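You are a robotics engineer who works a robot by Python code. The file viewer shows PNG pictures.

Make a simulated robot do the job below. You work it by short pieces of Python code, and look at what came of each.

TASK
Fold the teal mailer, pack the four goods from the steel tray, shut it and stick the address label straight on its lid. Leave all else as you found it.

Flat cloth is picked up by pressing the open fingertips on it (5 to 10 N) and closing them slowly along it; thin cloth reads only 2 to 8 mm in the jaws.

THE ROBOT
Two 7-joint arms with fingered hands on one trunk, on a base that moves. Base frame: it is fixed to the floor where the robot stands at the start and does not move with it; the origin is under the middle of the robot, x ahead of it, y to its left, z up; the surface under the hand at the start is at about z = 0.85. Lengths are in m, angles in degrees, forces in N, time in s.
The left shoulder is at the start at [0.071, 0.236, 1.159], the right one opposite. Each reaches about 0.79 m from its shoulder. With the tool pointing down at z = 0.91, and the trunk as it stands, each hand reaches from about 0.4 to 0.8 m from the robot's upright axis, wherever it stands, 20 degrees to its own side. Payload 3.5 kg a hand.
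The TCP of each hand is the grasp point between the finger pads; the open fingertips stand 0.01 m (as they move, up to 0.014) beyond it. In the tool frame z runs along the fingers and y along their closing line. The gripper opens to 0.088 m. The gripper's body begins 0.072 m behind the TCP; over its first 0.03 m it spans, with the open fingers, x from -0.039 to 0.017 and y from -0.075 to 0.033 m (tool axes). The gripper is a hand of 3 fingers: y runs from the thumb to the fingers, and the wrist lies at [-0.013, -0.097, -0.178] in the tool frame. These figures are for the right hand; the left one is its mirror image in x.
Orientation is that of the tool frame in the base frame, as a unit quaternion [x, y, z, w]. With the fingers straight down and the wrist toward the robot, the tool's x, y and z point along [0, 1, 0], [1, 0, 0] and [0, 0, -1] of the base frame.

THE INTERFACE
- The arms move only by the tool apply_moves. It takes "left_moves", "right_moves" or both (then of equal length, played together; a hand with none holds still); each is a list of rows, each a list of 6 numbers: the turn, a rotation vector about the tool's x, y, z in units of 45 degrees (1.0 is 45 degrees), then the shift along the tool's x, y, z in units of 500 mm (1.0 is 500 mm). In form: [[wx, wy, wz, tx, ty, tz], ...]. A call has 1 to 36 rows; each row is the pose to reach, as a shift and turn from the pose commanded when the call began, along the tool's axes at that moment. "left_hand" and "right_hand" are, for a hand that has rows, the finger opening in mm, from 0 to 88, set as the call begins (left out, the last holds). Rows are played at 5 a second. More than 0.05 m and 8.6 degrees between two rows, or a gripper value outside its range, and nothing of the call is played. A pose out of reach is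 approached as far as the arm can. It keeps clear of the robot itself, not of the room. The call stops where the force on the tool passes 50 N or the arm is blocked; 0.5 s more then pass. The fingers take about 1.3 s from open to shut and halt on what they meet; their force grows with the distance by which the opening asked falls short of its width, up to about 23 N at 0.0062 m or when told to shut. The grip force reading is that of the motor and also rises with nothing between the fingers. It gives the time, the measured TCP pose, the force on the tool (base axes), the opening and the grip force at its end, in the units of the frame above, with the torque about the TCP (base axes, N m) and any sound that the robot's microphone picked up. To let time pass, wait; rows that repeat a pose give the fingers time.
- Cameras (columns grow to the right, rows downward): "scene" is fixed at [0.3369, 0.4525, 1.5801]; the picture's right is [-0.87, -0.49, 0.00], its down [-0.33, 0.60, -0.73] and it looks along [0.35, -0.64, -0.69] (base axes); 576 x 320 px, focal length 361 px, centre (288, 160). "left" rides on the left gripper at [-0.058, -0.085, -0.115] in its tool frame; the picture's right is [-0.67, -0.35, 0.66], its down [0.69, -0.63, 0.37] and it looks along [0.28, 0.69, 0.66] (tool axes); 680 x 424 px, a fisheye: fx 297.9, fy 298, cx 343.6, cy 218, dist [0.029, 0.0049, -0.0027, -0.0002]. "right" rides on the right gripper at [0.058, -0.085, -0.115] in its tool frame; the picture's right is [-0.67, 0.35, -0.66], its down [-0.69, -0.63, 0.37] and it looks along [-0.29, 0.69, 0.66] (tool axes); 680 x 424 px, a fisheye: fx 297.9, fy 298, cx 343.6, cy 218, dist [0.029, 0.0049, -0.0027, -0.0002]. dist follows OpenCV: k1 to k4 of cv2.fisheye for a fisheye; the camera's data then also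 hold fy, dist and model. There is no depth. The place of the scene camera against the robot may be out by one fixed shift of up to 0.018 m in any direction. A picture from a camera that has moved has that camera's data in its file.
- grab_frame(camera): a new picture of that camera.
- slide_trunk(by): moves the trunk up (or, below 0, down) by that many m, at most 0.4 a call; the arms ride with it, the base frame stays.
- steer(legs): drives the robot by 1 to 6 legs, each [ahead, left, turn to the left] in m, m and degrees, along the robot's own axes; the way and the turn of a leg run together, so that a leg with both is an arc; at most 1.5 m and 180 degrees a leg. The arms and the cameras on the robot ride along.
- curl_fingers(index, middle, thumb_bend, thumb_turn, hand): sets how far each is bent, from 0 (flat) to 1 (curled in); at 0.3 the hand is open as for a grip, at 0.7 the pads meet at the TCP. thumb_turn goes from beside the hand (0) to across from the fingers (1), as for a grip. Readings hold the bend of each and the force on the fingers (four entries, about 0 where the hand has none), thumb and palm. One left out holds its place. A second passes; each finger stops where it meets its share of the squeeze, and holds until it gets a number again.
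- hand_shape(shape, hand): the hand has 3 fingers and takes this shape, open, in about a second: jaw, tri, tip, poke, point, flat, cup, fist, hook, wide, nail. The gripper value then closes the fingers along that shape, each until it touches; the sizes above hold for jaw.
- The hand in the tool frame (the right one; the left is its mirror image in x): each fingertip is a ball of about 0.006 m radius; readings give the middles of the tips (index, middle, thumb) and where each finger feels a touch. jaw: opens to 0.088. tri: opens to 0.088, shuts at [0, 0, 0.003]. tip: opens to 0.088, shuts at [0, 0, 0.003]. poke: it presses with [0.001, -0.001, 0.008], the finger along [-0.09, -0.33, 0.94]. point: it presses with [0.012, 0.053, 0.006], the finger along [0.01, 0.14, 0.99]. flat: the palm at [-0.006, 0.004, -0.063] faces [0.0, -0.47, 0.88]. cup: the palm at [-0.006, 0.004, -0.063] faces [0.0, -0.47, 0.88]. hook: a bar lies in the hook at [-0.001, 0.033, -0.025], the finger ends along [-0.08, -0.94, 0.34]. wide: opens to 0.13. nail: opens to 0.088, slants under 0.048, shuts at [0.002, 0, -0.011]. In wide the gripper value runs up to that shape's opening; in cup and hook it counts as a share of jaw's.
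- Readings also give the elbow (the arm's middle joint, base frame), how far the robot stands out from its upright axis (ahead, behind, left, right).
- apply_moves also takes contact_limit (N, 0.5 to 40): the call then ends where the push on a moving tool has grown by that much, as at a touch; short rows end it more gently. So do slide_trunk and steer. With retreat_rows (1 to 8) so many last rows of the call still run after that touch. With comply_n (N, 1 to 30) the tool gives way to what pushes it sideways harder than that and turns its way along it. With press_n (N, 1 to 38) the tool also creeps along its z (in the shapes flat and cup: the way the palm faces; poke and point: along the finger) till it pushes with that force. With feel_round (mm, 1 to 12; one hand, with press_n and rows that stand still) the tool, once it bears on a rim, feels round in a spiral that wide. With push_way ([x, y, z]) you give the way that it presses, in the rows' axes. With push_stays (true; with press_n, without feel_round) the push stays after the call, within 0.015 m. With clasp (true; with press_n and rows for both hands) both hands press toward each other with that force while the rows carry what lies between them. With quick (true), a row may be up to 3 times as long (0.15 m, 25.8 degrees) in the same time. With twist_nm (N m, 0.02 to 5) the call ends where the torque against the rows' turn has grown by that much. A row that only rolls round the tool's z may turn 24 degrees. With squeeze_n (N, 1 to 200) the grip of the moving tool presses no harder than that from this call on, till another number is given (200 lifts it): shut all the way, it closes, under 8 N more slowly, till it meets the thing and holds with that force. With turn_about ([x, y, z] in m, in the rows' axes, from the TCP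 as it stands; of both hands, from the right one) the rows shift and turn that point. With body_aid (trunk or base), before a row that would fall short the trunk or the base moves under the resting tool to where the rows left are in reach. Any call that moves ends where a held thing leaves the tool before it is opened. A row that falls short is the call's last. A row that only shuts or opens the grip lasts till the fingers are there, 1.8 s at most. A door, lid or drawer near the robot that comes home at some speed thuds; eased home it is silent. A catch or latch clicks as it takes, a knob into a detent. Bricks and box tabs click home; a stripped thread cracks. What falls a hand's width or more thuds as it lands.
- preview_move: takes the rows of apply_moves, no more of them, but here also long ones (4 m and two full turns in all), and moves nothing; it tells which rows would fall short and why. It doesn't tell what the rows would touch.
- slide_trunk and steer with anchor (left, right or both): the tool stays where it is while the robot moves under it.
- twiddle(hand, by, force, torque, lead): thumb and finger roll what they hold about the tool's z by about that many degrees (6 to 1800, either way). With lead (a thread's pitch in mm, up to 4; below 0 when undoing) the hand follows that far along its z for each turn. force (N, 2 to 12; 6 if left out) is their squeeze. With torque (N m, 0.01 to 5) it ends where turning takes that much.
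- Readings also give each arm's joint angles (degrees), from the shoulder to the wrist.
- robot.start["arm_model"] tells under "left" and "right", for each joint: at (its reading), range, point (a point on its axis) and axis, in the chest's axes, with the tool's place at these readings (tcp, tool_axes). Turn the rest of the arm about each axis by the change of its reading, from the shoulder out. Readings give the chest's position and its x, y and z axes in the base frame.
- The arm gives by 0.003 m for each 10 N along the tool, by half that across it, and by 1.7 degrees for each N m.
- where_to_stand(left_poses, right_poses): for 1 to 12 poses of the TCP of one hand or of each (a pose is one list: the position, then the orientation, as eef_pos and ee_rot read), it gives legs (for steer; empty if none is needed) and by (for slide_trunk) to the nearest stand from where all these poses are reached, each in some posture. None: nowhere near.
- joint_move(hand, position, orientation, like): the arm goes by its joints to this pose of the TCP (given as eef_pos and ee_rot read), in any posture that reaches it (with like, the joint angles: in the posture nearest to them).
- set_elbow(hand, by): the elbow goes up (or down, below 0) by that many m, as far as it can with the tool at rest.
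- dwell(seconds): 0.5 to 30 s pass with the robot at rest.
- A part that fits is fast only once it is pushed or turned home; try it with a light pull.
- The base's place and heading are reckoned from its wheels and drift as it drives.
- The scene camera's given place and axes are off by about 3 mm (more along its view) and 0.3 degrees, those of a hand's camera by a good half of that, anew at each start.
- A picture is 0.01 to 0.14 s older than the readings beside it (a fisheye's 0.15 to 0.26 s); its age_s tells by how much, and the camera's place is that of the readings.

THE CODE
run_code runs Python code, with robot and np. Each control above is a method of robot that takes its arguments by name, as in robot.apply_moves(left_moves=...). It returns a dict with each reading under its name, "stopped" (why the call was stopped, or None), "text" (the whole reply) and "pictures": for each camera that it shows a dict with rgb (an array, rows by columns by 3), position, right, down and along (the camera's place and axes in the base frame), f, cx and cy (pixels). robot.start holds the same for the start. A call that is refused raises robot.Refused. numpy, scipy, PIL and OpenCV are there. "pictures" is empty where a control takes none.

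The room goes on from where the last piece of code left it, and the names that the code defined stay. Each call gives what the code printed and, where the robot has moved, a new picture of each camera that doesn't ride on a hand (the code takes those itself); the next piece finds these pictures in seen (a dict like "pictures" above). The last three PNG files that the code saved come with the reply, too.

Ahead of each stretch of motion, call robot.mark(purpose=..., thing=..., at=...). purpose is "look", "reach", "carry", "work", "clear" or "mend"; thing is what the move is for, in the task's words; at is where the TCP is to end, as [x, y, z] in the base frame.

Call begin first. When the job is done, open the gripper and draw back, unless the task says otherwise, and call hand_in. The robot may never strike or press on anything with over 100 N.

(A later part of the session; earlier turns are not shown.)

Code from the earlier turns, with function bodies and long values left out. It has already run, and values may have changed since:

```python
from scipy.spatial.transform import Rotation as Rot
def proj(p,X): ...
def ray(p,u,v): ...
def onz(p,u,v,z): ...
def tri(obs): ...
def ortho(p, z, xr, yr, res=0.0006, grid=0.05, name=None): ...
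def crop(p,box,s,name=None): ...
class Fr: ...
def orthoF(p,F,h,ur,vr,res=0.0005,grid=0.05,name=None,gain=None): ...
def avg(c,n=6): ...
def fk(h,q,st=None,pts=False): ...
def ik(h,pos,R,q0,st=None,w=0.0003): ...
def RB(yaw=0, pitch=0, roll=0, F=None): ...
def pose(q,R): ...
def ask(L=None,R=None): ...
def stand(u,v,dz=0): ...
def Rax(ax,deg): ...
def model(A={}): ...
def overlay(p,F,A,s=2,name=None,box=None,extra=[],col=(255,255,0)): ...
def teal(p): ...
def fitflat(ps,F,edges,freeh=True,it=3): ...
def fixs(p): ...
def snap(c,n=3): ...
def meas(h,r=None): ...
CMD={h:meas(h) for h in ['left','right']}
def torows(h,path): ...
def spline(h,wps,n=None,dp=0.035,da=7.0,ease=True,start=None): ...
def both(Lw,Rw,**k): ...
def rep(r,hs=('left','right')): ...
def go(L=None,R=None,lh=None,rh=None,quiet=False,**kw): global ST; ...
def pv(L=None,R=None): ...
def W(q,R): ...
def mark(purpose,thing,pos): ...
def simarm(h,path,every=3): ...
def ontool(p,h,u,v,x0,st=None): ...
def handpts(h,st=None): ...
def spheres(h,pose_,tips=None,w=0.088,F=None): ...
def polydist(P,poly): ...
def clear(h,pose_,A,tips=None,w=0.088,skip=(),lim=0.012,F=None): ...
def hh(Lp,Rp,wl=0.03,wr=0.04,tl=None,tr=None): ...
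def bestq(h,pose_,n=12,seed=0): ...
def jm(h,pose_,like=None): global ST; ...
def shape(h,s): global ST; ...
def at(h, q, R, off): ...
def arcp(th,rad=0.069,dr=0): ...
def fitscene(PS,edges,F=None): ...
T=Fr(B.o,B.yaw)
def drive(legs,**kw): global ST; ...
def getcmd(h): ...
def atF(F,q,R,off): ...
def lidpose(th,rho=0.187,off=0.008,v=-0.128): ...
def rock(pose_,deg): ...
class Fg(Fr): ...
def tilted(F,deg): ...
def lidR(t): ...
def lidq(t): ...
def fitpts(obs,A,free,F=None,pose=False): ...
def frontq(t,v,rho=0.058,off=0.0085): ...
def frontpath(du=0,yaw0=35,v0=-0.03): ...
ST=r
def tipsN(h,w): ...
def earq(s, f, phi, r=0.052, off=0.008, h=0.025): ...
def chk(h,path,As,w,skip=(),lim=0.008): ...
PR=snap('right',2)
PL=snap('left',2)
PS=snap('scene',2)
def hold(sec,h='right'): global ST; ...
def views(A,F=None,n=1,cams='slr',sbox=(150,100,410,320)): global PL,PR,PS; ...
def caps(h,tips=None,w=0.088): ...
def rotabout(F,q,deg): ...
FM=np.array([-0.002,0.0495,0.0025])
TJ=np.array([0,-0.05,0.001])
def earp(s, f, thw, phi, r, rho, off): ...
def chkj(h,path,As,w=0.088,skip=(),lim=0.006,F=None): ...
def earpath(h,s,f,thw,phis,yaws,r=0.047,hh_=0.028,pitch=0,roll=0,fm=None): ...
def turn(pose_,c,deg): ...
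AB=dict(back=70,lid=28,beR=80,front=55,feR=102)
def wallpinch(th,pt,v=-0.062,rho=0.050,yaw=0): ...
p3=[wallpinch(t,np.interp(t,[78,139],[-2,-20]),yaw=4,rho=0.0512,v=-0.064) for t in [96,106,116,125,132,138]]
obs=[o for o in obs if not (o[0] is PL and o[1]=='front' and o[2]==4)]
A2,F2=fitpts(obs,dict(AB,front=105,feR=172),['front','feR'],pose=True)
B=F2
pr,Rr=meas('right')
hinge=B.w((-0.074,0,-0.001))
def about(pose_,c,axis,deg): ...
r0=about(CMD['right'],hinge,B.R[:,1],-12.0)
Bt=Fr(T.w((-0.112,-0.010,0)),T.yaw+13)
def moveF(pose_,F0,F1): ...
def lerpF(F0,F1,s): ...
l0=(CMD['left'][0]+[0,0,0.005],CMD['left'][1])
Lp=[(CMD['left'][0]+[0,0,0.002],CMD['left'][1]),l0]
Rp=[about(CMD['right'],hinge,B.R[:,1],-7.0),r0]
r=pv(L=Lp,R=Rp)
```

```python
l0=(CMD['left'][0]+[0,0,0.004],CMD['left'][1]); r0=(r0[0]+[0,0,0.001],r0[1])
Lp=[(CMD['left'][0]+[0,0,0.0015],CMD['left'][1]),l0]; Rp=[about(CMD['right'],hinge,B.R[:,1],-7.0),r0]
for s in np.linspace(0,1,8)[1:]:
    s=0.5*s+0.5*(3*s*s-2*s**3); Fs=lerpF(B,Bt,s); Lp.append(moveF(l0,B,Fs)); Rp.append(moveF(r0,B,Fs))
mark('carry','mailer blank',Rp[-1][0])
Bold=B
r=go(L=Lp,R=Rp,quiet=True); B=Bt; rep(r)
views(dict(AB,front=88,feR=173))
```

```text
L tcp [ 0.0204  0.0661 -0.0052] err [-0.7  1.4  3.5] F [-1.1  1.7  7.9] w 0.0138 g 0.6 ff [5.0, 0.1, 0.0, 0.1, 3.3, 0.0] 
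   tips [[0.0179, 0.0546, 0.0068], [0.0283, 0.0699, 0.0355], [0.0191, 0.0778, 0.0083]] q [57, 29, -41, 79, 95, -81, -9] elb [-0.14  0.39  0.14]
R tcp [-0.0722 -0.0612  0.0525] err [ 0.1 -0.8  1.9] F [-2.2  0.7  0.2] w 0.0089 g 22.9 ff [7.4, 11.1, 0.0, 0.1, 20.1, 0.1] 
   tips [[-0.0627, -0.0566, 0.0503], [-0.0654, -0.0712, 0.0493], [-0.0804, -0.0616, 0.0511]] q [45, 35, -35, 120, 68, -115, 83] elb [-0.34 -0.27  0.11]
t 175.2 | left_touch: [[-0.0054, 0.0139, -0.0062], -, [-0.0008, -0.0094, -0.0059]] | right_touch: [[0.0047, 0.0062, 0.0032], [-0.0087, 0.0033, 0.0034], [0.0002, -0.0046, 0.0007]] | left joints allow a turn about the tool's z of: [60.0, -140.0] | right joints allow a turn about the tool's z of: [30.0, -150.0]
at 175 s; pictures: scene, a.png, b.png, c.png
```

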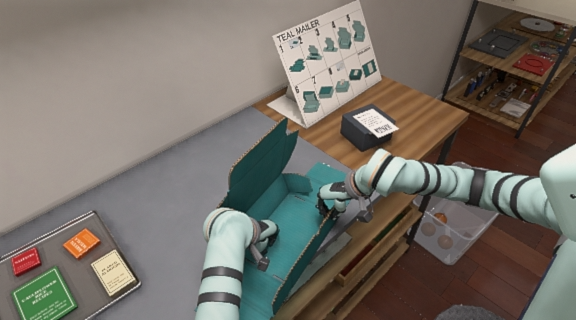

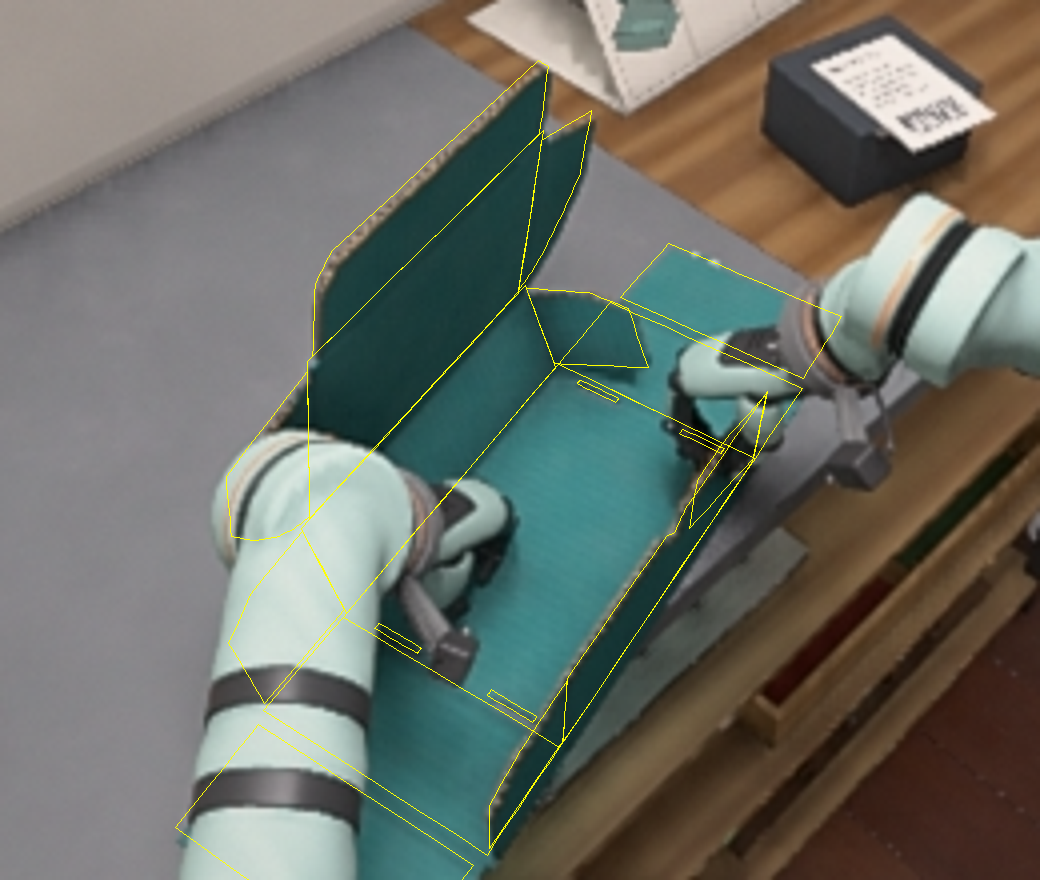

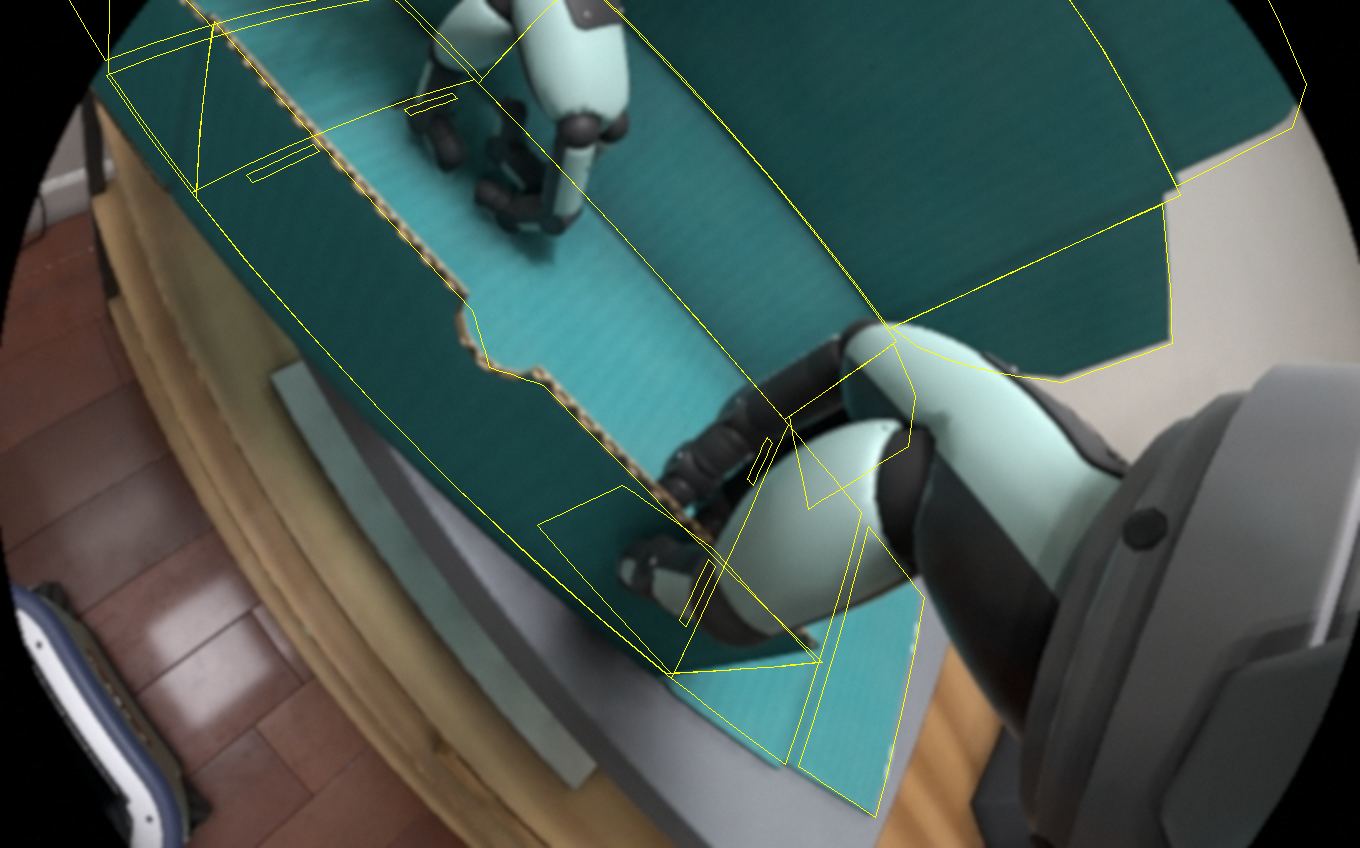

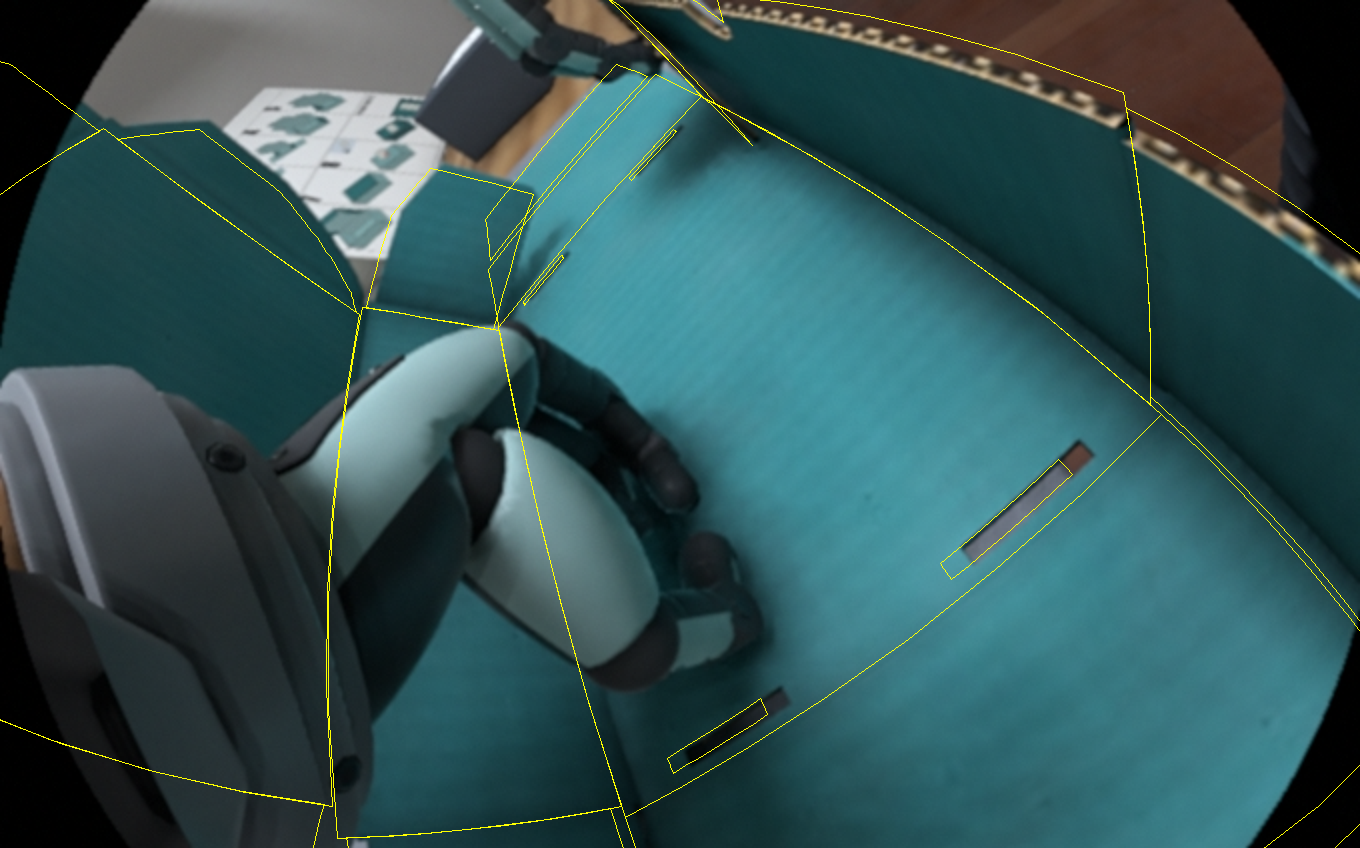

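```python
obs=[(PL,'slotL0',0,1081/2,439/2),(PL,'slotL0',1,1094/2,455/2),(PL,'slotL0',2,973/2,562/2),(PL,'slotL0',3,961/2,547/2),(PL,'slotL1',0,781/2,686/2),(PL,'slotL1',1,790/2,701/2),(PL,'slotR0',2,634/2,176/2),(PL,'slotR1',2,527/2,302/2),
(PR,'front',4,466/2,293/2),(PR,'front',2,538/2,371/2),(PR,'front',1,816/2,645/2),(PR,'sR',1,779/2,770/2),(PR,'iR',1,875/2,820/2),(PS,'iR',2,150+668/4,100+246/4),(PS,'iL',2,150+179/4,100+842/4),(PS,'front',5,150+563/4,100+680/4)]
A2,F2=fitpts(obs,dict(AB,front=92,feR=172),['front'],pose=True)
B=F2; print(T.l(B.o),B.yaw-T.yaw, 'pinch T',T.l(B.w((-0.074,-0.062,0))),'corner',T.l(B.w((-0.069,0.259,0))))
r1=about(CMD['right'],B.w((-0.074,0,-0.001)),B.R[:,1],-(A2['front']-89.5))
r1=(r1[0]+[0,0,-0.002],CMD['right'][1])
mark('work','mailer front wall',r1[0])
r=go(R=[r1]*4,press_n=11,push_stays=True)
print(np.array(r['left_force'])@B.R)
```

```text
{'front': np.float64(93.6), 'du': np.float64(-4.2), 'dv': np.float64(2.0), 'dyaw': np.float64(0.6)} res mm [1. 1. 1. 1. 1. 1. 1. 1. 0. 2. 0. 2. 0. 1. 0. 1. 2. 2. 2. 1. 2. 1. 1. 1.
 1. 1. 0. 0. 2. 2. 1. 1.]
[-0.11652529 -0.00900085  0.        ] 13.620263639810158 pinch T [-0.17384413 -0.08668323  0.        ] corner [-0.2445757   0.22646697  0.        ]
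R tcp [-0.0725 -0.0621  0.051 ] err [0. 0. 0.] F [ 0.6 -1.3 10.9] w 0.0091 g 23.0 ff [9.1, 12.9, 0.1, 0.0, 21.4, 0.1] 
   tips [[-0.0635, -0.0581, 0.0492], [-0.0657, -0.0723, 0.0485], [-0.0807, -0.0625, 0.0495]] q [44, 35, -35, 120, 68, -115, 82] elb [-0.34 -0.27  0.11]
t 176.1 | left_touch: [[-0.0054, 0.0141, -0.0061], -, [-0.0001, -0.01, -0.0058]] | right_touch: [[0.005, 0.0061, 0.003], [-0.0096, 0.0039, 0.0028], [-0.0003, -0.0044, 0.001]] | right joints allow a turn about the tool's z of: [30.0, -160.0]
[-0.15093054  1.09417548  8.3       ]
at 176 s; pictures: scene
```

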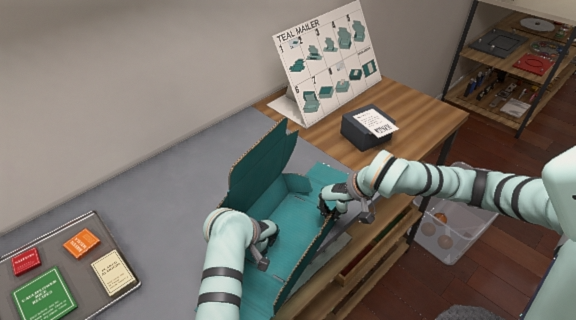

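```python
AB=dict(back=77,lid=28,beR=80,front=90,feR=173)
FML=FM*[-1,1,1]
getcmd('left')
via=at('left',(0.045,0.208,0.036),RB(-88,0),FML)
out=spline('left',[(CMD['left'][0]+[0,0,0.022],CMD['left'][1]),(B.w((0.005,0.13,0.038)),RB(-84,0)),via])
print(len(out)); 
phb=[-12,8,28,48,68,88,108,124,138,150]
eb=[]
for ph in phb:
    eb+=earpath('left',1,1,78,[ph],[np.interp(ph,[-12,30,90,150],[-100,-92,-68,-58])],r=0.047,hh_=0.027,roll=np.interp(ph,[-12,30,90,150],[0,0,4,10]))
    print(ph,B.l(eb[-1][0]+eb[-1][1]@FML).round(3),B.l(eb[-1][0]+eb[-1][1]@TJ).round(3))
appb=spline('left',[at('left',(0.095,0.203,0.03),RB(-97,0),FML),at('left',(0.112,0.185,0.028),RB(-100,0),FML),eb[0]],start=via,ease=False)
chkj('left',appb,AB); print('--')
chkj('left',eb,[dict(AB,beL=max(p,0)) for p in phb],skip=('beL',),lim=0.012)
print('--');chkj('left',eb,[dict(AB,beL=max(p,0)) for p in phb],lim=0.0)
simarm('left',out+appb+eb,3); r=pv(L=out+appb+eb)
```

```text
left cmd-meas [ 0.5 -1.6 -4.2]
9
-12 [0.105 0.155 0.027] [0.12  0.254 0.028]
8 [0.088 0.161 0.027] [0.097 0.26  0.028]
28 [0.07  0.161 0.027] [0.072 0.26  0.028]
48 [0.053 0.154 0.027] [0.042 0.253 0.028]
68 [0.04  0.142 0.027] [0.015 0.238 0.028]
88 [0.032 0.125 0.027] [-0.006  0.217  0.028]
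108 [0.031 0.107 0.027] [-0.013  0.196  0.028]
124 [0.035 0.094 0.027] [-0.013  0.181  0.028]
138 [0.04  0.085 0.027] [-0.012  0.17   0.028]
150 [0.046 0.078 0.027] [-0.009  0.161  0.028]
left 3 {'beL/f0a': 4, 'beL/f0b': 1, 'beL/f0tip': 5}
--
--
left 1 {'beL/f0b': -7, 'beL/f0tip': -4}
left 2 {'beL/f0b': -7, 'beL/f0tip': -4}
left 3 {'beL/f0a': -1, 'beL/f0b': -5, 'beL/f0tip': -3}
left 4 {'beL/f0a': 0, 'beL/f0b': -3, 'beL/f0tip': -2}
left 5 {'beL/f0b': -2}
0 [ 59.  29. -41.  80.  96. -83.  -8.] 0.0 0.0 elbow [-0.13  0.39  0.15] wrist [0.04 0.16 0.19]
3 [ 52.  42. -37.  98.  98. -84.   2.] 0.0 0.0 elbow [-0.14  0.47  0.16] wrist [0.01 0.23 0.22]
6 [ 45.  51. -30.  98. 109. -86. -10.] 0.0 0.0 elbow [-0.16  0.52  0.16] wrist [0.03 0.31 0.22]
9 [ 50.  50. -28.  80. 119. -94. -27.] 0.0 0.0 elbow [-0.15  0.51  0.18] wrist [0.09 0.35 0.21]
12 [  62.   38.  -31.   58.  119. -100.  -37.] 0.0 0.0 elbow [-0.11  0.43  0.19] wrist [0.14 0.3  0.21]
15 [ 52.  45. -31.  79. 114. -92. -23.] 0.0 0.0 elbow [-0.14  0.48  0.17] wrist [0.09 0.31 0.21]
18 [ 43.  45. -32. 107.  84. -83.  17.] 0.0 0.0 elbow [-0.17  0.5   0.14] wrist [-0.02  0.26  0.21]
21 [ 47.  37. -37. 108.  68. -89.  34.] 0.0 0.0 elbow [-0.16  0.46  0.12] wrist [-0.05  0.2   0.21]
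22 [ 48.  36. -38. 107.  66. -90.  37.] 0.0 0.0 elbow [-0.16  0.44  0.12] wrist [-0.05  0.19  0.21]
preview: every row is in reach
left fingertips at the last pose, as now bent (base frame): [[0.603, 0.121, 0.893], [0.601, 0.137, 0.923], [0.593, 0.142, 0.894]]
at 176 s; pictures: scene
```

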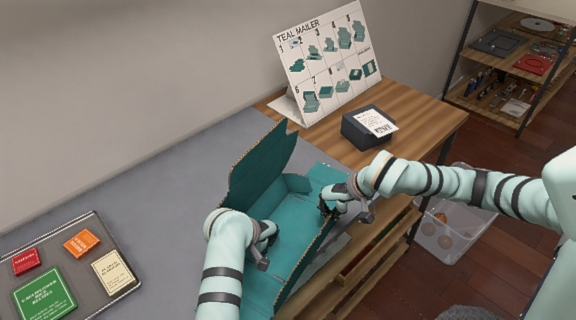

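```python
mark('reach','mailer back left ear',eb[0][0])
r=go(L=out,lh=88)
shape('left','jaw'); rep(ST,['right'])
views(AB)
```

```text
L tcp [0.0401 0.2591 0.041 ] err [-1.2  1.7  2.5] F [0.6 0.  1.3] w 0.082 g 0.0 ff [0.0, 0.1, 0.0, 0.0, 0.0, 0.1] 
   tips [[0.0416, 0.2099, 0.0392], [0.0471, 0.2617, 0.0793], [0.0382, 0.3092, 0.0404]] q [44, 56, -28, 94, 116, -88, -18] elb [-0.17  0.54  0.18]
t 178.4 | right_touch: [[0.0059, 0.0059, 0.0016], [-0.0092, 0.0041, 0.0023], [0.0001, -0.0044, 0.0008]] | left joints allow a turn about the tool's z of: [90.0, -130.0]
jaw [[-0.0049, 0.0501, 0.0024], [0.0098, 0.0453, 0.0037], [-0.0002, -0.0502, 0.0008]] [0.3, 0.34, 0.35, 0.98] 0.0791
R tcp [-0.0706 -0.0621  0.0506] err [ 1.9 -0.  -0.4] F [-0.8 -1.1 10.7] w 0.0088 g 22.8 ff [8.3, 12.1, 0.1, 0.0, 20.5, 0.0] 
   tips [[-0.0616, -0.0581, 0.0488], [-0.0638, -0.0723, 0.0481], [-0.0788, -0.0625, 0.0492]] q [44, 35, -35, 120, 68, -115, 83] elb [-0.34 -0.27  0.11]
t 179.3 | right_touch: [[0.0046, 0.0061, 0.0021], [-0.0091, 0.0041, 0.0024], [-0.0004, -0.004, 0.0006]]
at 181 s; pictures: scene, a.png, b.png, c.png
```

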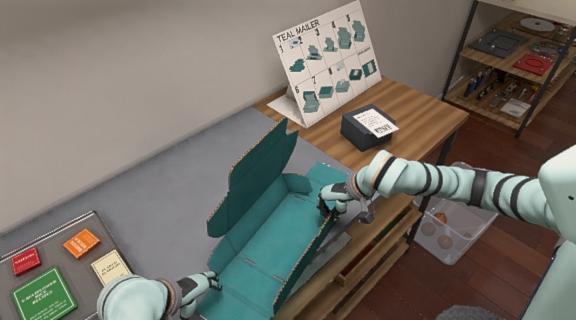

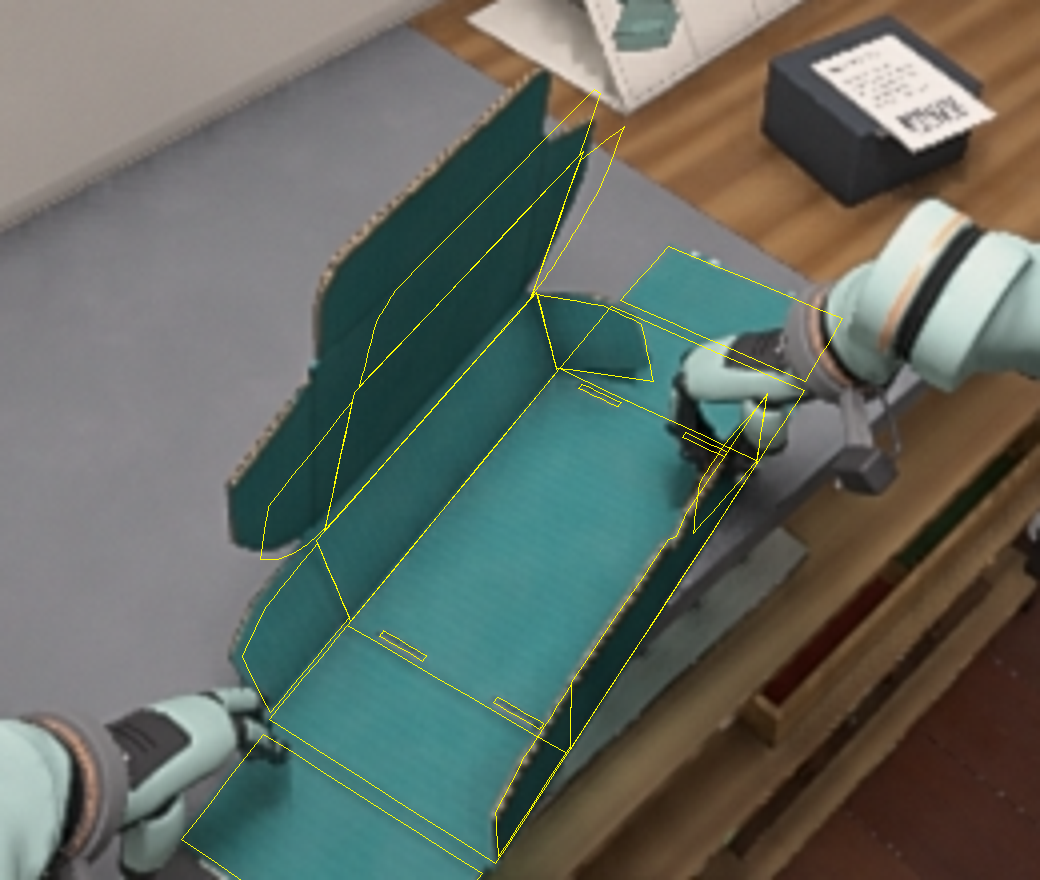

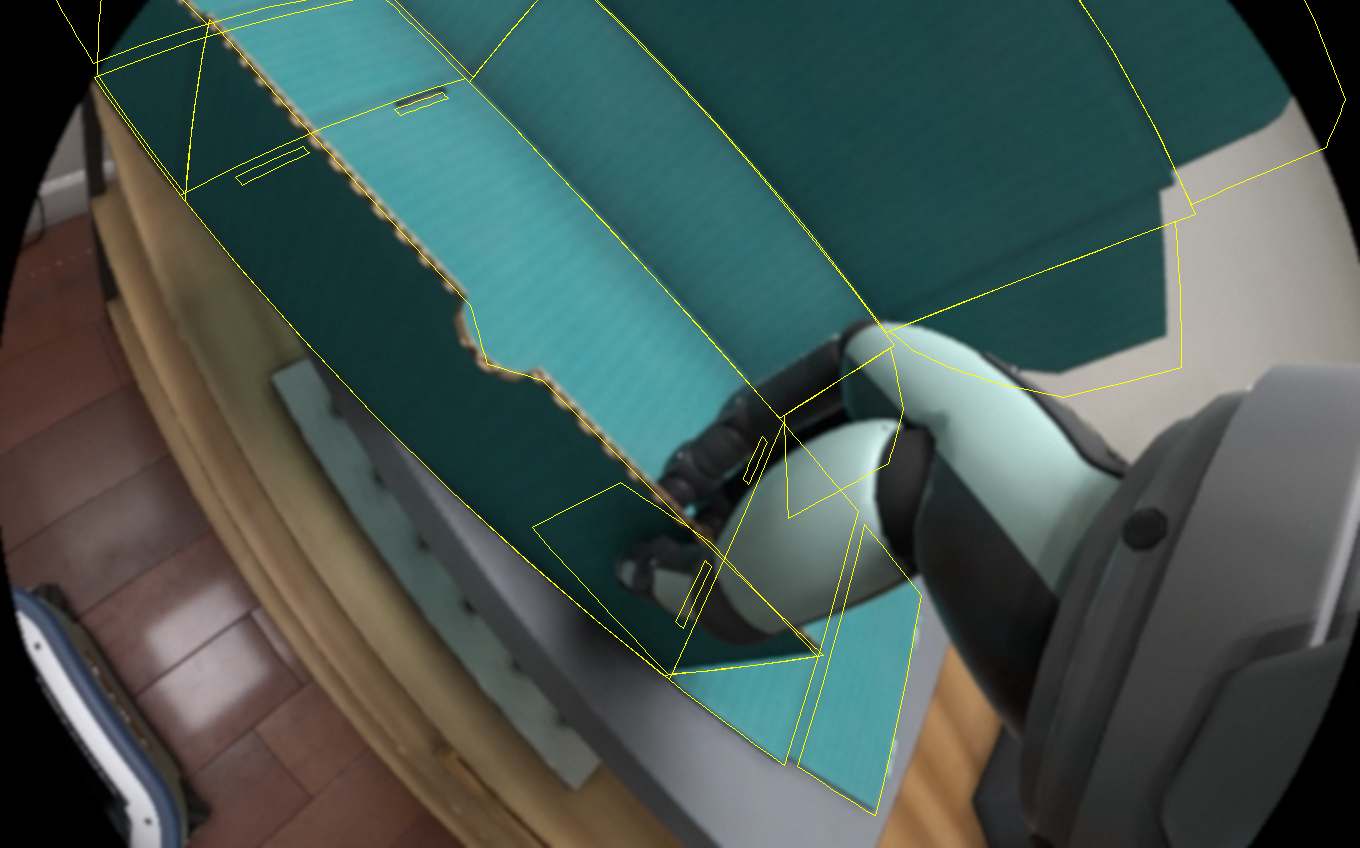

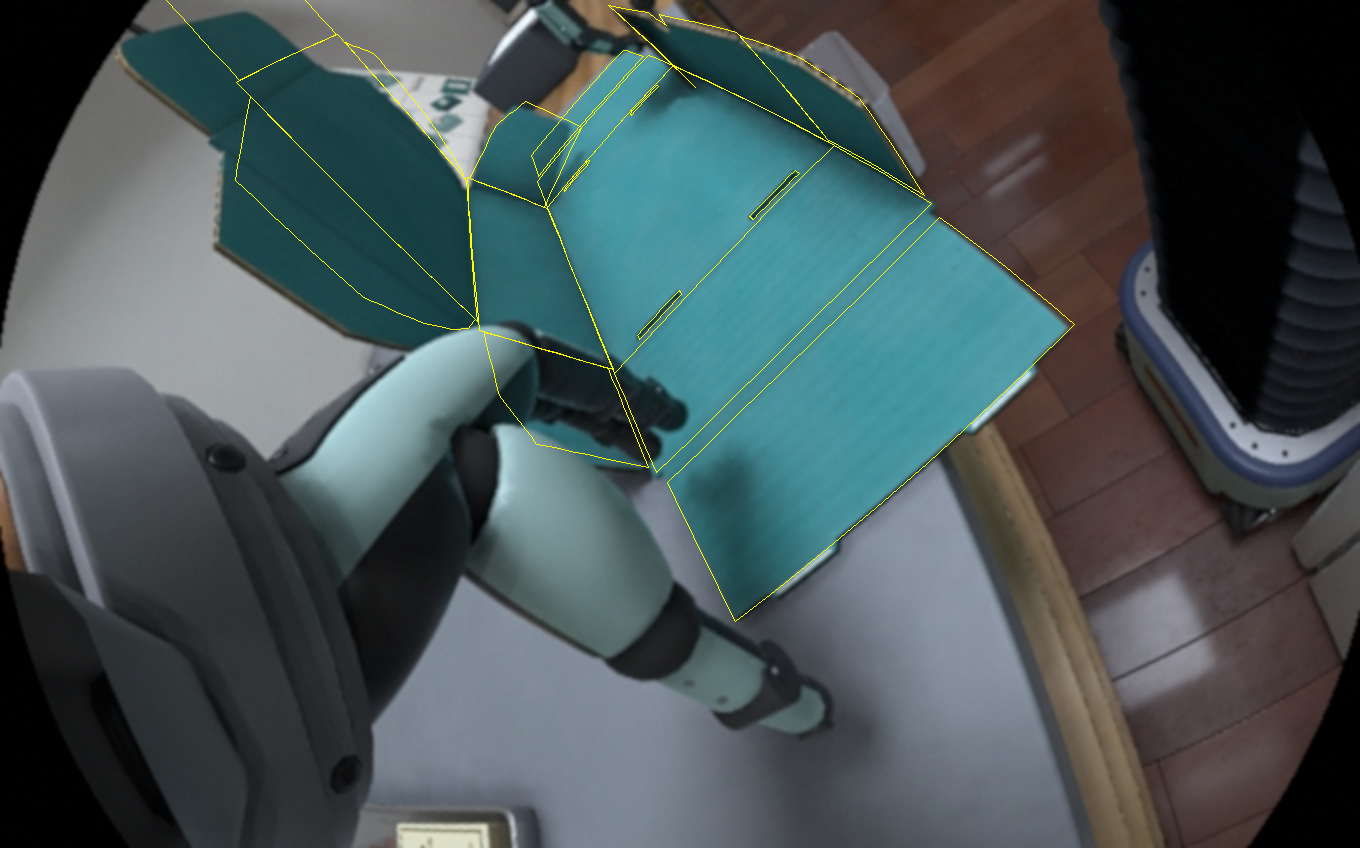

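```python
obs=[(PS,'flR',5,150+592/4,100+118/4),(PS,'flL',5,150+229/4,100+487/4),(PS,'flL',4,150+233/4,100+540/4),(PS,'beL',2,150+231/4,100+652/4),(PS,'back',1,150+526/4,100+290/4),
(PL,'flL',5,214/2,247/2),(PL,'flL',6,224/2,152/2),(PR,'flR',5,1167/2,336/2),(PR,'flR',6,1160/2,191/2),(PR,'back',1,893/2,338/2),(PL,'beR',2,520/2,106/2),(PL,'beR',1,570/2,124/2)]
A2,_=fitpts(obs,dict(AB,back=72,lid=24),['back','lid','beR'])
AB=A2
tw=AB['back']+1
eb=[]
for ph in phb:
    eb+=earpath('left',1,1,tw,[ph],[np.interp(ph,[-12,30,90,150],[-100,-92,-68,-58])],r=0.047,hh_=0.028,roll=np.interp(ph,[-12,30,90,150],[0,0,4,10]))
eb[0]=at('left',(0.116,0.160,0.028),RB(-100,0),FML)
appb=spline('left',[at('left',(0.098,0.205,0.03),RB(-97,0),FML),at('left',(0.118,0.188,0.028),RB(-100,0),FML),eb[0]],ease=False)
chkj('left',appb,AB); chkj('left',eb,[dict(AB,beL=max(p,0)) for p in phb],skip=('beL',),lim=0.012)
print([B.l(p_[0]+p_[1]@FML).round(3).tolist() for p_ in appb+eb[1:]])
```

```text
{'back': np.float64(69.2), 'lid': np.float64(28.9), 'beR': np.float64(83.3)} res mm [0. 3. 1. 1. 1. 3. 1. 0. 0. 0. 3. 1. 2. 1. 0. 1. 2. 3. 1. 0. 7. 0. 1. 0.]
left 3 {'beL/f0b': 4}
[[0.073, 0.207, 0.033], [0.096, 0.205, 0.03], [0.118, 0.189, 0.028], [0.116, 0.16, 0.028], [0.093, 0.161, 0.028], [0.074, 0.161, 0.028], [0.056, 0.154, 0.028], [0.043, 0.142, 0.028], [0.035, 0.125, 0.028], [0.033, 0.107, 0.028], [0.037, 0.094, 0.028], [0.043, 0.084, 0.028], [0.049, 0.077, 0.028]]
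at 181 s; pictures: none, as the robot has not moved
```

```python
off=[at('left',(0.049,0.058,0.034),RB(-64,0,10),FML),at('left',(0.047,0.034,0.042),RB(-72,-2,10),FML)]
def earpinch(tw,pt,rl,r_=0.052,rho=0.036,ph=90,yaw=-90): return at('left',earp(1,1,tw,ph,r_,rho,0),RB(yaw,pt,rl),(0.002,0,0.002))
pin=earpinch(69,-8,12,ph=88)
print(B.l(pin[0]))
for ps_,A_,w_ in [(off[0],dict(AB,beL=150),0.088),(off[1],dict(AB,beL=150),0.088),(off[1],dict(AB,beL=120),0.088),(off[1],dict(AB,beL=85),0.088),(pin,dict(AB,beL=85),0.088),(pin,dict(AB,beL=88),0.004)]:
    print(clear('left',ps_,A_,w=w_,lim=0.012))
for rl in [0,-6,-12]:
    ps_=earpinch(90,-15,rl)
    for lid in range(30,-50,-2):
        c=clear('left',ps_,dict(AB,back=90,lid=lid,beL=90),w=0.004,lim=0.0,skip=('beL',))
        if not c: print('roll',rl,'lid',lid,clear('left',ps_,dict(AB,back=90,lid=lid,beL=90),w=0.004,lim=0.012,skip=('beL',))); break
simarm('left',appb+eb[1:]+off+[pin,earpinch(80,-12,0),earpinch(90,-15,-12)],2)
```

```text
[0.03601252 0.11410038 0.05375816]
{'beL/f0b': 9, 'beL/f0tip': 0, 'beL/f1b': -1, 'beL/f1tip': -6}
{'beL/f1tip': 10}
{}
{'beL/thb': 0, 'beL/thtip': 2}
{}
{'beL/f0tip': 2, 'beL/f1tip': 2, 'beL/thb': 6, 'beL/thtip': 2}
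roll 0 lid -2 {'lid/flange': 9, 'flL/flange': 2, 'flL/wrist': 2}
roll -6 lid -10 {'lid/flange': 10, 'flL/flange': 3, 'flL/wrist': 0}
roll -12 lid -20 {'flL/flange': 5, 'flL/wrist': 3}
0 [ 50.  51. -29.  81. 119. -93. -27.] 0.0 0.0 elbow [-0.15  0.51  0.18] wrist [0.09 0.35 0.21]
2 [  62.   41.  -31.   54.  122. -102.  -41.] 0.0 0.0 elbow [-0.11  0.44  0.19] wrist [0.15 0.33 0.21]
4 [ 57.  42. -32.  69. 118. -96. -31.] 0.0 0.0 elbow [-0.12  0.46  0.18] wrist [0.12 0.31 0.21]
6 [ 48.  47. -31.  91. 106. -85. -12.] 0.0 0.0 elbow [-0.15  0.5   0.16] wrist [0.05 0.3  0.21]
8 [ 44.  46. -33. 107.  84. -82.  17.] 0.0 0.0 elbow [-0.17  0.5   0.14] wrist [-0.02  0.26  0.21]
10 [ 47.  40. -36. 109.  72. -87.  30.] 0.0 0.0 elbow [-0.16  0.47  0.13] wrist [-0.04  0.22  0.21]
12 [ 49.  36. -39. 107.  66. -90.  37.] 0.0 0.0 elbow [-0.15  0.45  0.13] wrist [-0.05  0.19  0.21]
14 [ 56.  33. -39.  97.  76. -88.  21.] 0.0 0.0 elbow [-0.13  0.41  0.15] wrist [-0.02  0.16  0.23]
16 [  63.   34.  -40.   85.  103. -100.    4.] 0.0 0.0 elbow [-0.11  0.41  0.18] wrist [0.04 0.17 0.24]
17 [  66.   31.  -42.   74.  114. -106.    7.] 0.0 0.0 elbow [-0.11  0.38  0.19] wrist [0.07 0.16 0.23]
at 181 s; pictures: none, as the robot has not moved
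```

```python
r=go(L=appb,quiet=True); print(r['stopped'])
off[0]=at('left',(0.046,0.058,0.032),RB(-64,0,10),FML)
mark('work','mailer back left ear',eb[-1][0])
r=go(L=eb[1:]+off)
views(dict(AB,beL=85),cams='sl')
```

```text
None
L tcp [0.0303 0.0801 0.0465] err [ 0.9 -0.1  0.7] F [0.2 0.4 0.5] w 0.0812 g 0.1 ff [0.1, 0.1, 0.0, 0.1, 0.1, 0.0] 
   tips [[0.0401, 0.035, 0.0411], [0.055, 0.0348, 0.0426], [0.0149, 0.1279, 0.0478]] q [59, 36, -44, 98, 77, -84, 22] elb [-0.12  0.42  0.16]
t 187.3 | right_touch: [[0.0049, 0.0063, 0.0023], [-0.009, 0.0043, 0.0027], [-0.0004, -0.0038, 0.0004]] | left joints allow a turn about the tool's z of: [250.0, -120.0]
at 188 s; pictures: scene, a.png, c.png
```

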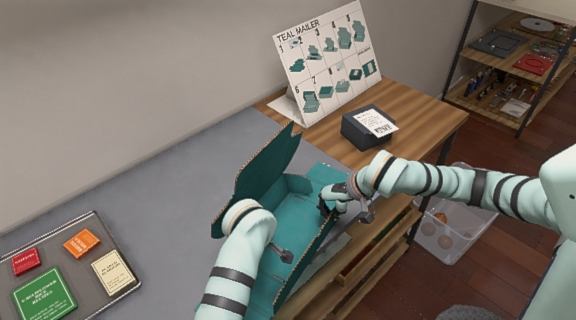

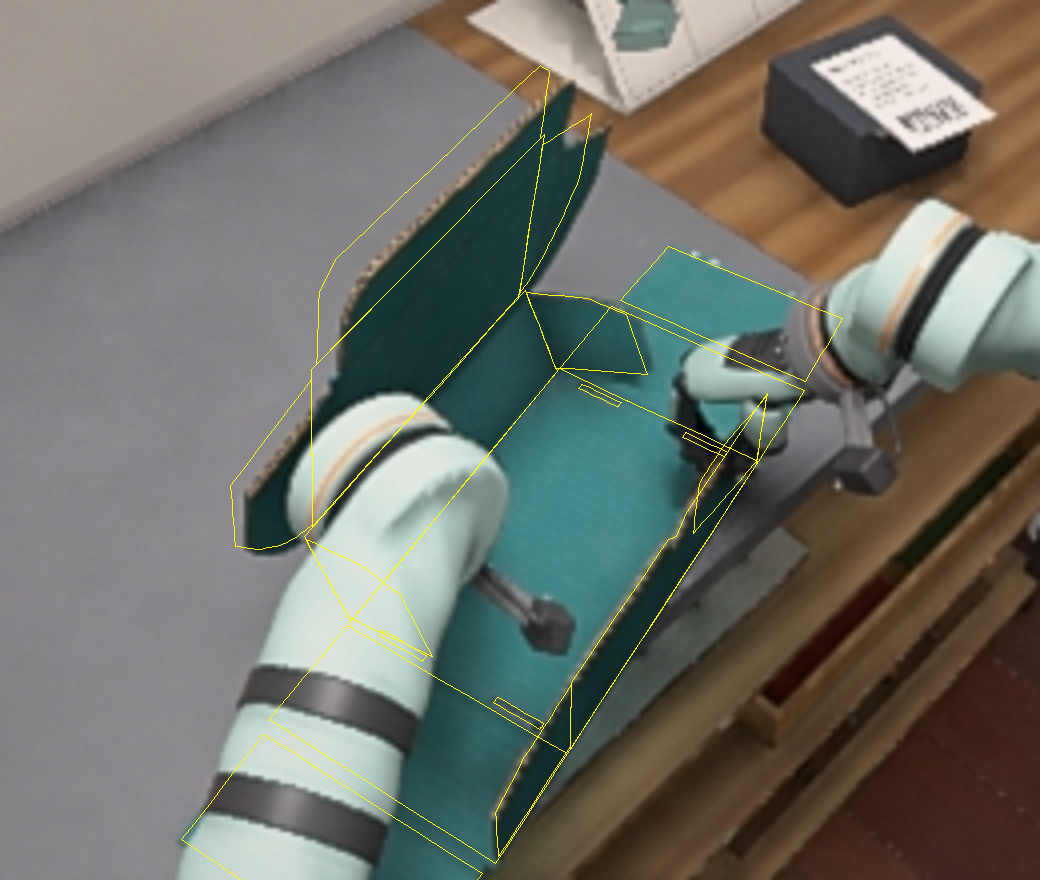

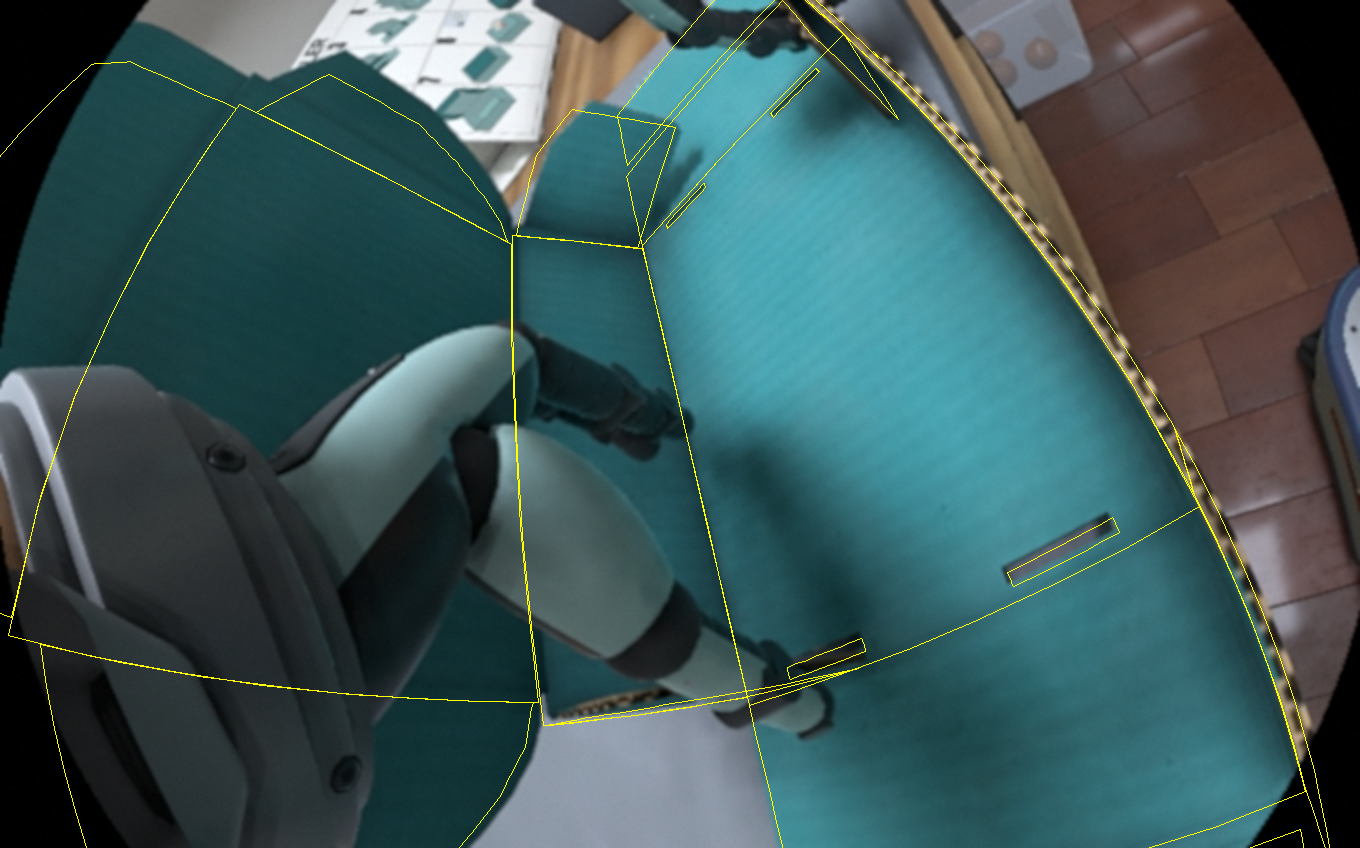

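```python
AB=dict(AB,back=73,beL=90)
pin=earpinch(73,-8,12,ph=90)
pth=spline('left',[pin],n=4)+[pin]*3
mark('reach','mailer back left ear',pin[0])
r=go(L=pth,lh=0,squeeze_n=16)
views(AB,cams='l')
```

```text
L tcp [0.0329 0.1115 0.0501] err [ 0.4 -0.8 -1.1] F [ 0.6  0.8 -0.1] w 0.0501 g 0.1 ff [0.0, 0.0, 0.1, 0.0, 0.1, 0.1] 
   tips [[0.0288, 0.0656, 0.0395], [0.0422, 0.0893, 0.0452], [0.0328, 0.136, 0.0512]] q [61, 40, -44, 96, 92, -88, 0] elb [-0.12  0.44  0.18]
t 190.0 | right_touch: [[0.0052, 0.0055, 0.0014], [-0.0088, 0.0038, 0.0017], [0.0004, -0.0038, 0.0015]] | left joints allow a turn about the tool's z of: [230.0, -150.0]
at 190 s; pictures: scene, c.png
```

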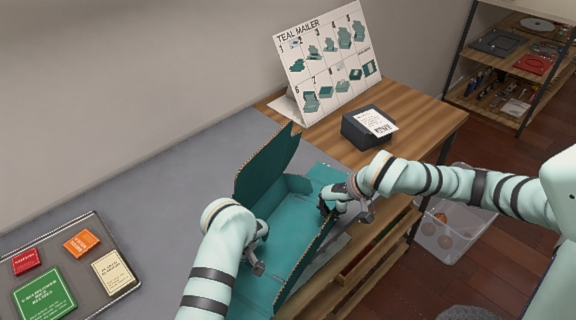

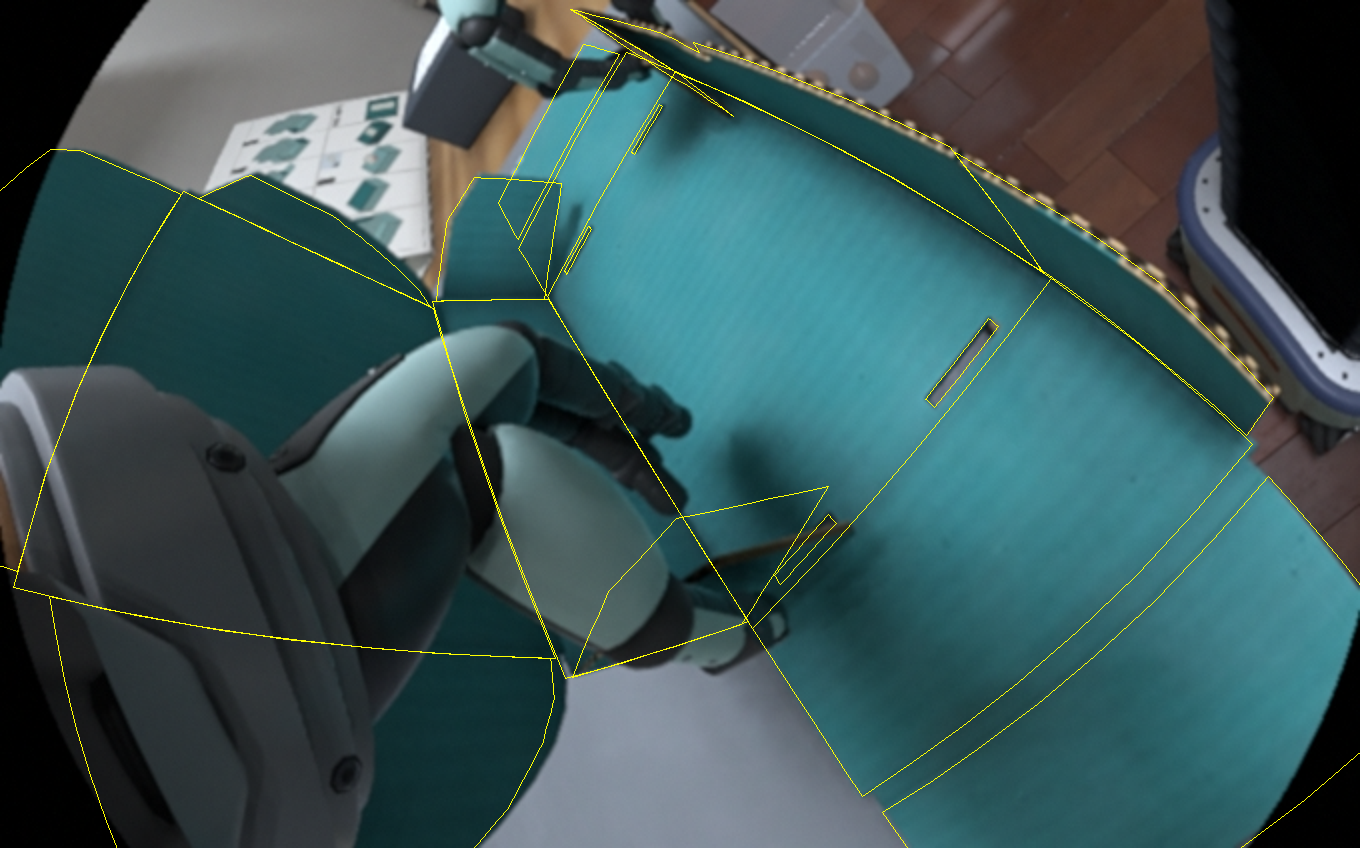

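```python
r=go(L=[pin],lh=0,squeeze_n=200)
print(r['left_bend'],r['left_touch'])
```

```text
L tcp [0.0331 0.113  0.0518] err [0.7 0.7 0.6] F [ 1.  -3.4  1.6] w 0.0031 g 22.6 ff [0.1, 17.0, 0.1, 0.0, 14.4, 0.1] 
   tips [[0.0287, 0.0925, 0.0421], [0.0429, 0.1084, 0.05], [0.0319, 0.1171, 0.052]] q [61, 40, -44, 95, 92, -88, 0] elb [-0.12  0.44  0.18]
t 192.9 | left_touch: [-, [0.0088, 0.0018, 0.0045], [-0.0007, 0.0001, -0.0002]] | right_touch: [[0.0048, 0.0054, 0.0021], [-0.0091, 0.0035, 0.0018], [-0.0003, -0.0046, 0.0008]] | left joints allow a turn about the tool's z of: [230.0, -150.0]
[0.53, 0.7, 0.67, 1.0] [None, [0.0088, 0.0018, 0.0045], [-0.0007, 0.0001, -0.0002]]
at 193 s; pictures: scene
```

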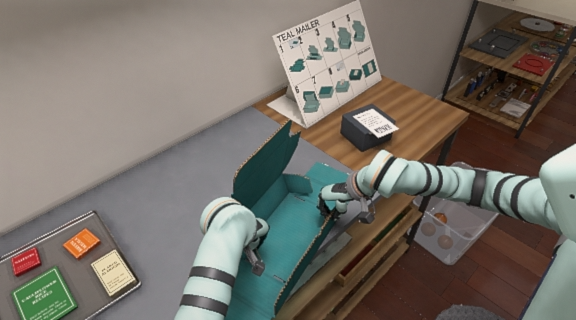

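```python
pull=[earpinch(tw_,pt,rl) for tw_,pt,rl in [(77,-10,8),(81,-12,3),(85,-14,-2),(88,-15,-7),(89.5,-15,-12)]]
mark('work','mailer back wall',pull[-1][0])
r=go(L=pull)
rep(r,['right'])
views(dict(AB,back=89,lid=-15))
```

```text
L tcp [0.0235 0.1087 0.0448] err [ 2.7 -3.2  6.1] F [ 1.9 -3.2 10.7] w 0.0001 g 22.8 ff [0.0, 27.9, 0.1, 0.0, 23.7, 0.1] 
   tips [[0.018, 0.0941, 0.0395], [0.0332, 0.1039, 0.0359], [0.021, 0.1122, 0.0438]] q [69, 35, -48, 75, 116, -100, 5] elb [-0.1   0.39  0.21]
t 194.6 | left_touch: [-, [0.0097, 0.0053, 0.0075], [-0.002, -0.0047, -0.0164]] | right_touch: [[0.0052, 0.0073, 0.0025], [-0.0084, 0.0051, 0.0019], [-0.0007, -0.0041, 0.0017]] | left joints allow a turn about the tool's z of: [50.0, -160.0]
R tcp [-0.0727 -0.063   0.0499] err [-0.2 -0.9 -1.1] F [-0.6 -1.1 11. ] w 0.0089 g 23.2 ff [8.0, 13.3, 0.1, 0.1, 21.5, 0.1] 
   tips [[-0.0634, -0.059, 0.0473], [-0.0647, -0.0733, 0.0474], [-0.0796, -0.0633, 0.0493]] q [44, 35, -35, 120, 68, -115, 82] elb [-0.34 -0.27  0.11]
t 194.6 | left_touch: [-, [0.0097, 0.0053, 0.0075], [-0.002, -0.0047, -0.0164]] | right_touch: [[0.0052, 0.0073, 0.0025], [-0.0084, 0.0051, 0.0019], [-0.0007, -0.0041, 0.0017]] | left joints allow a turn about the tool's z of: [50.0, -160.0]
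at 195 s; pictures: scene, a.png, b.png, c.png
```

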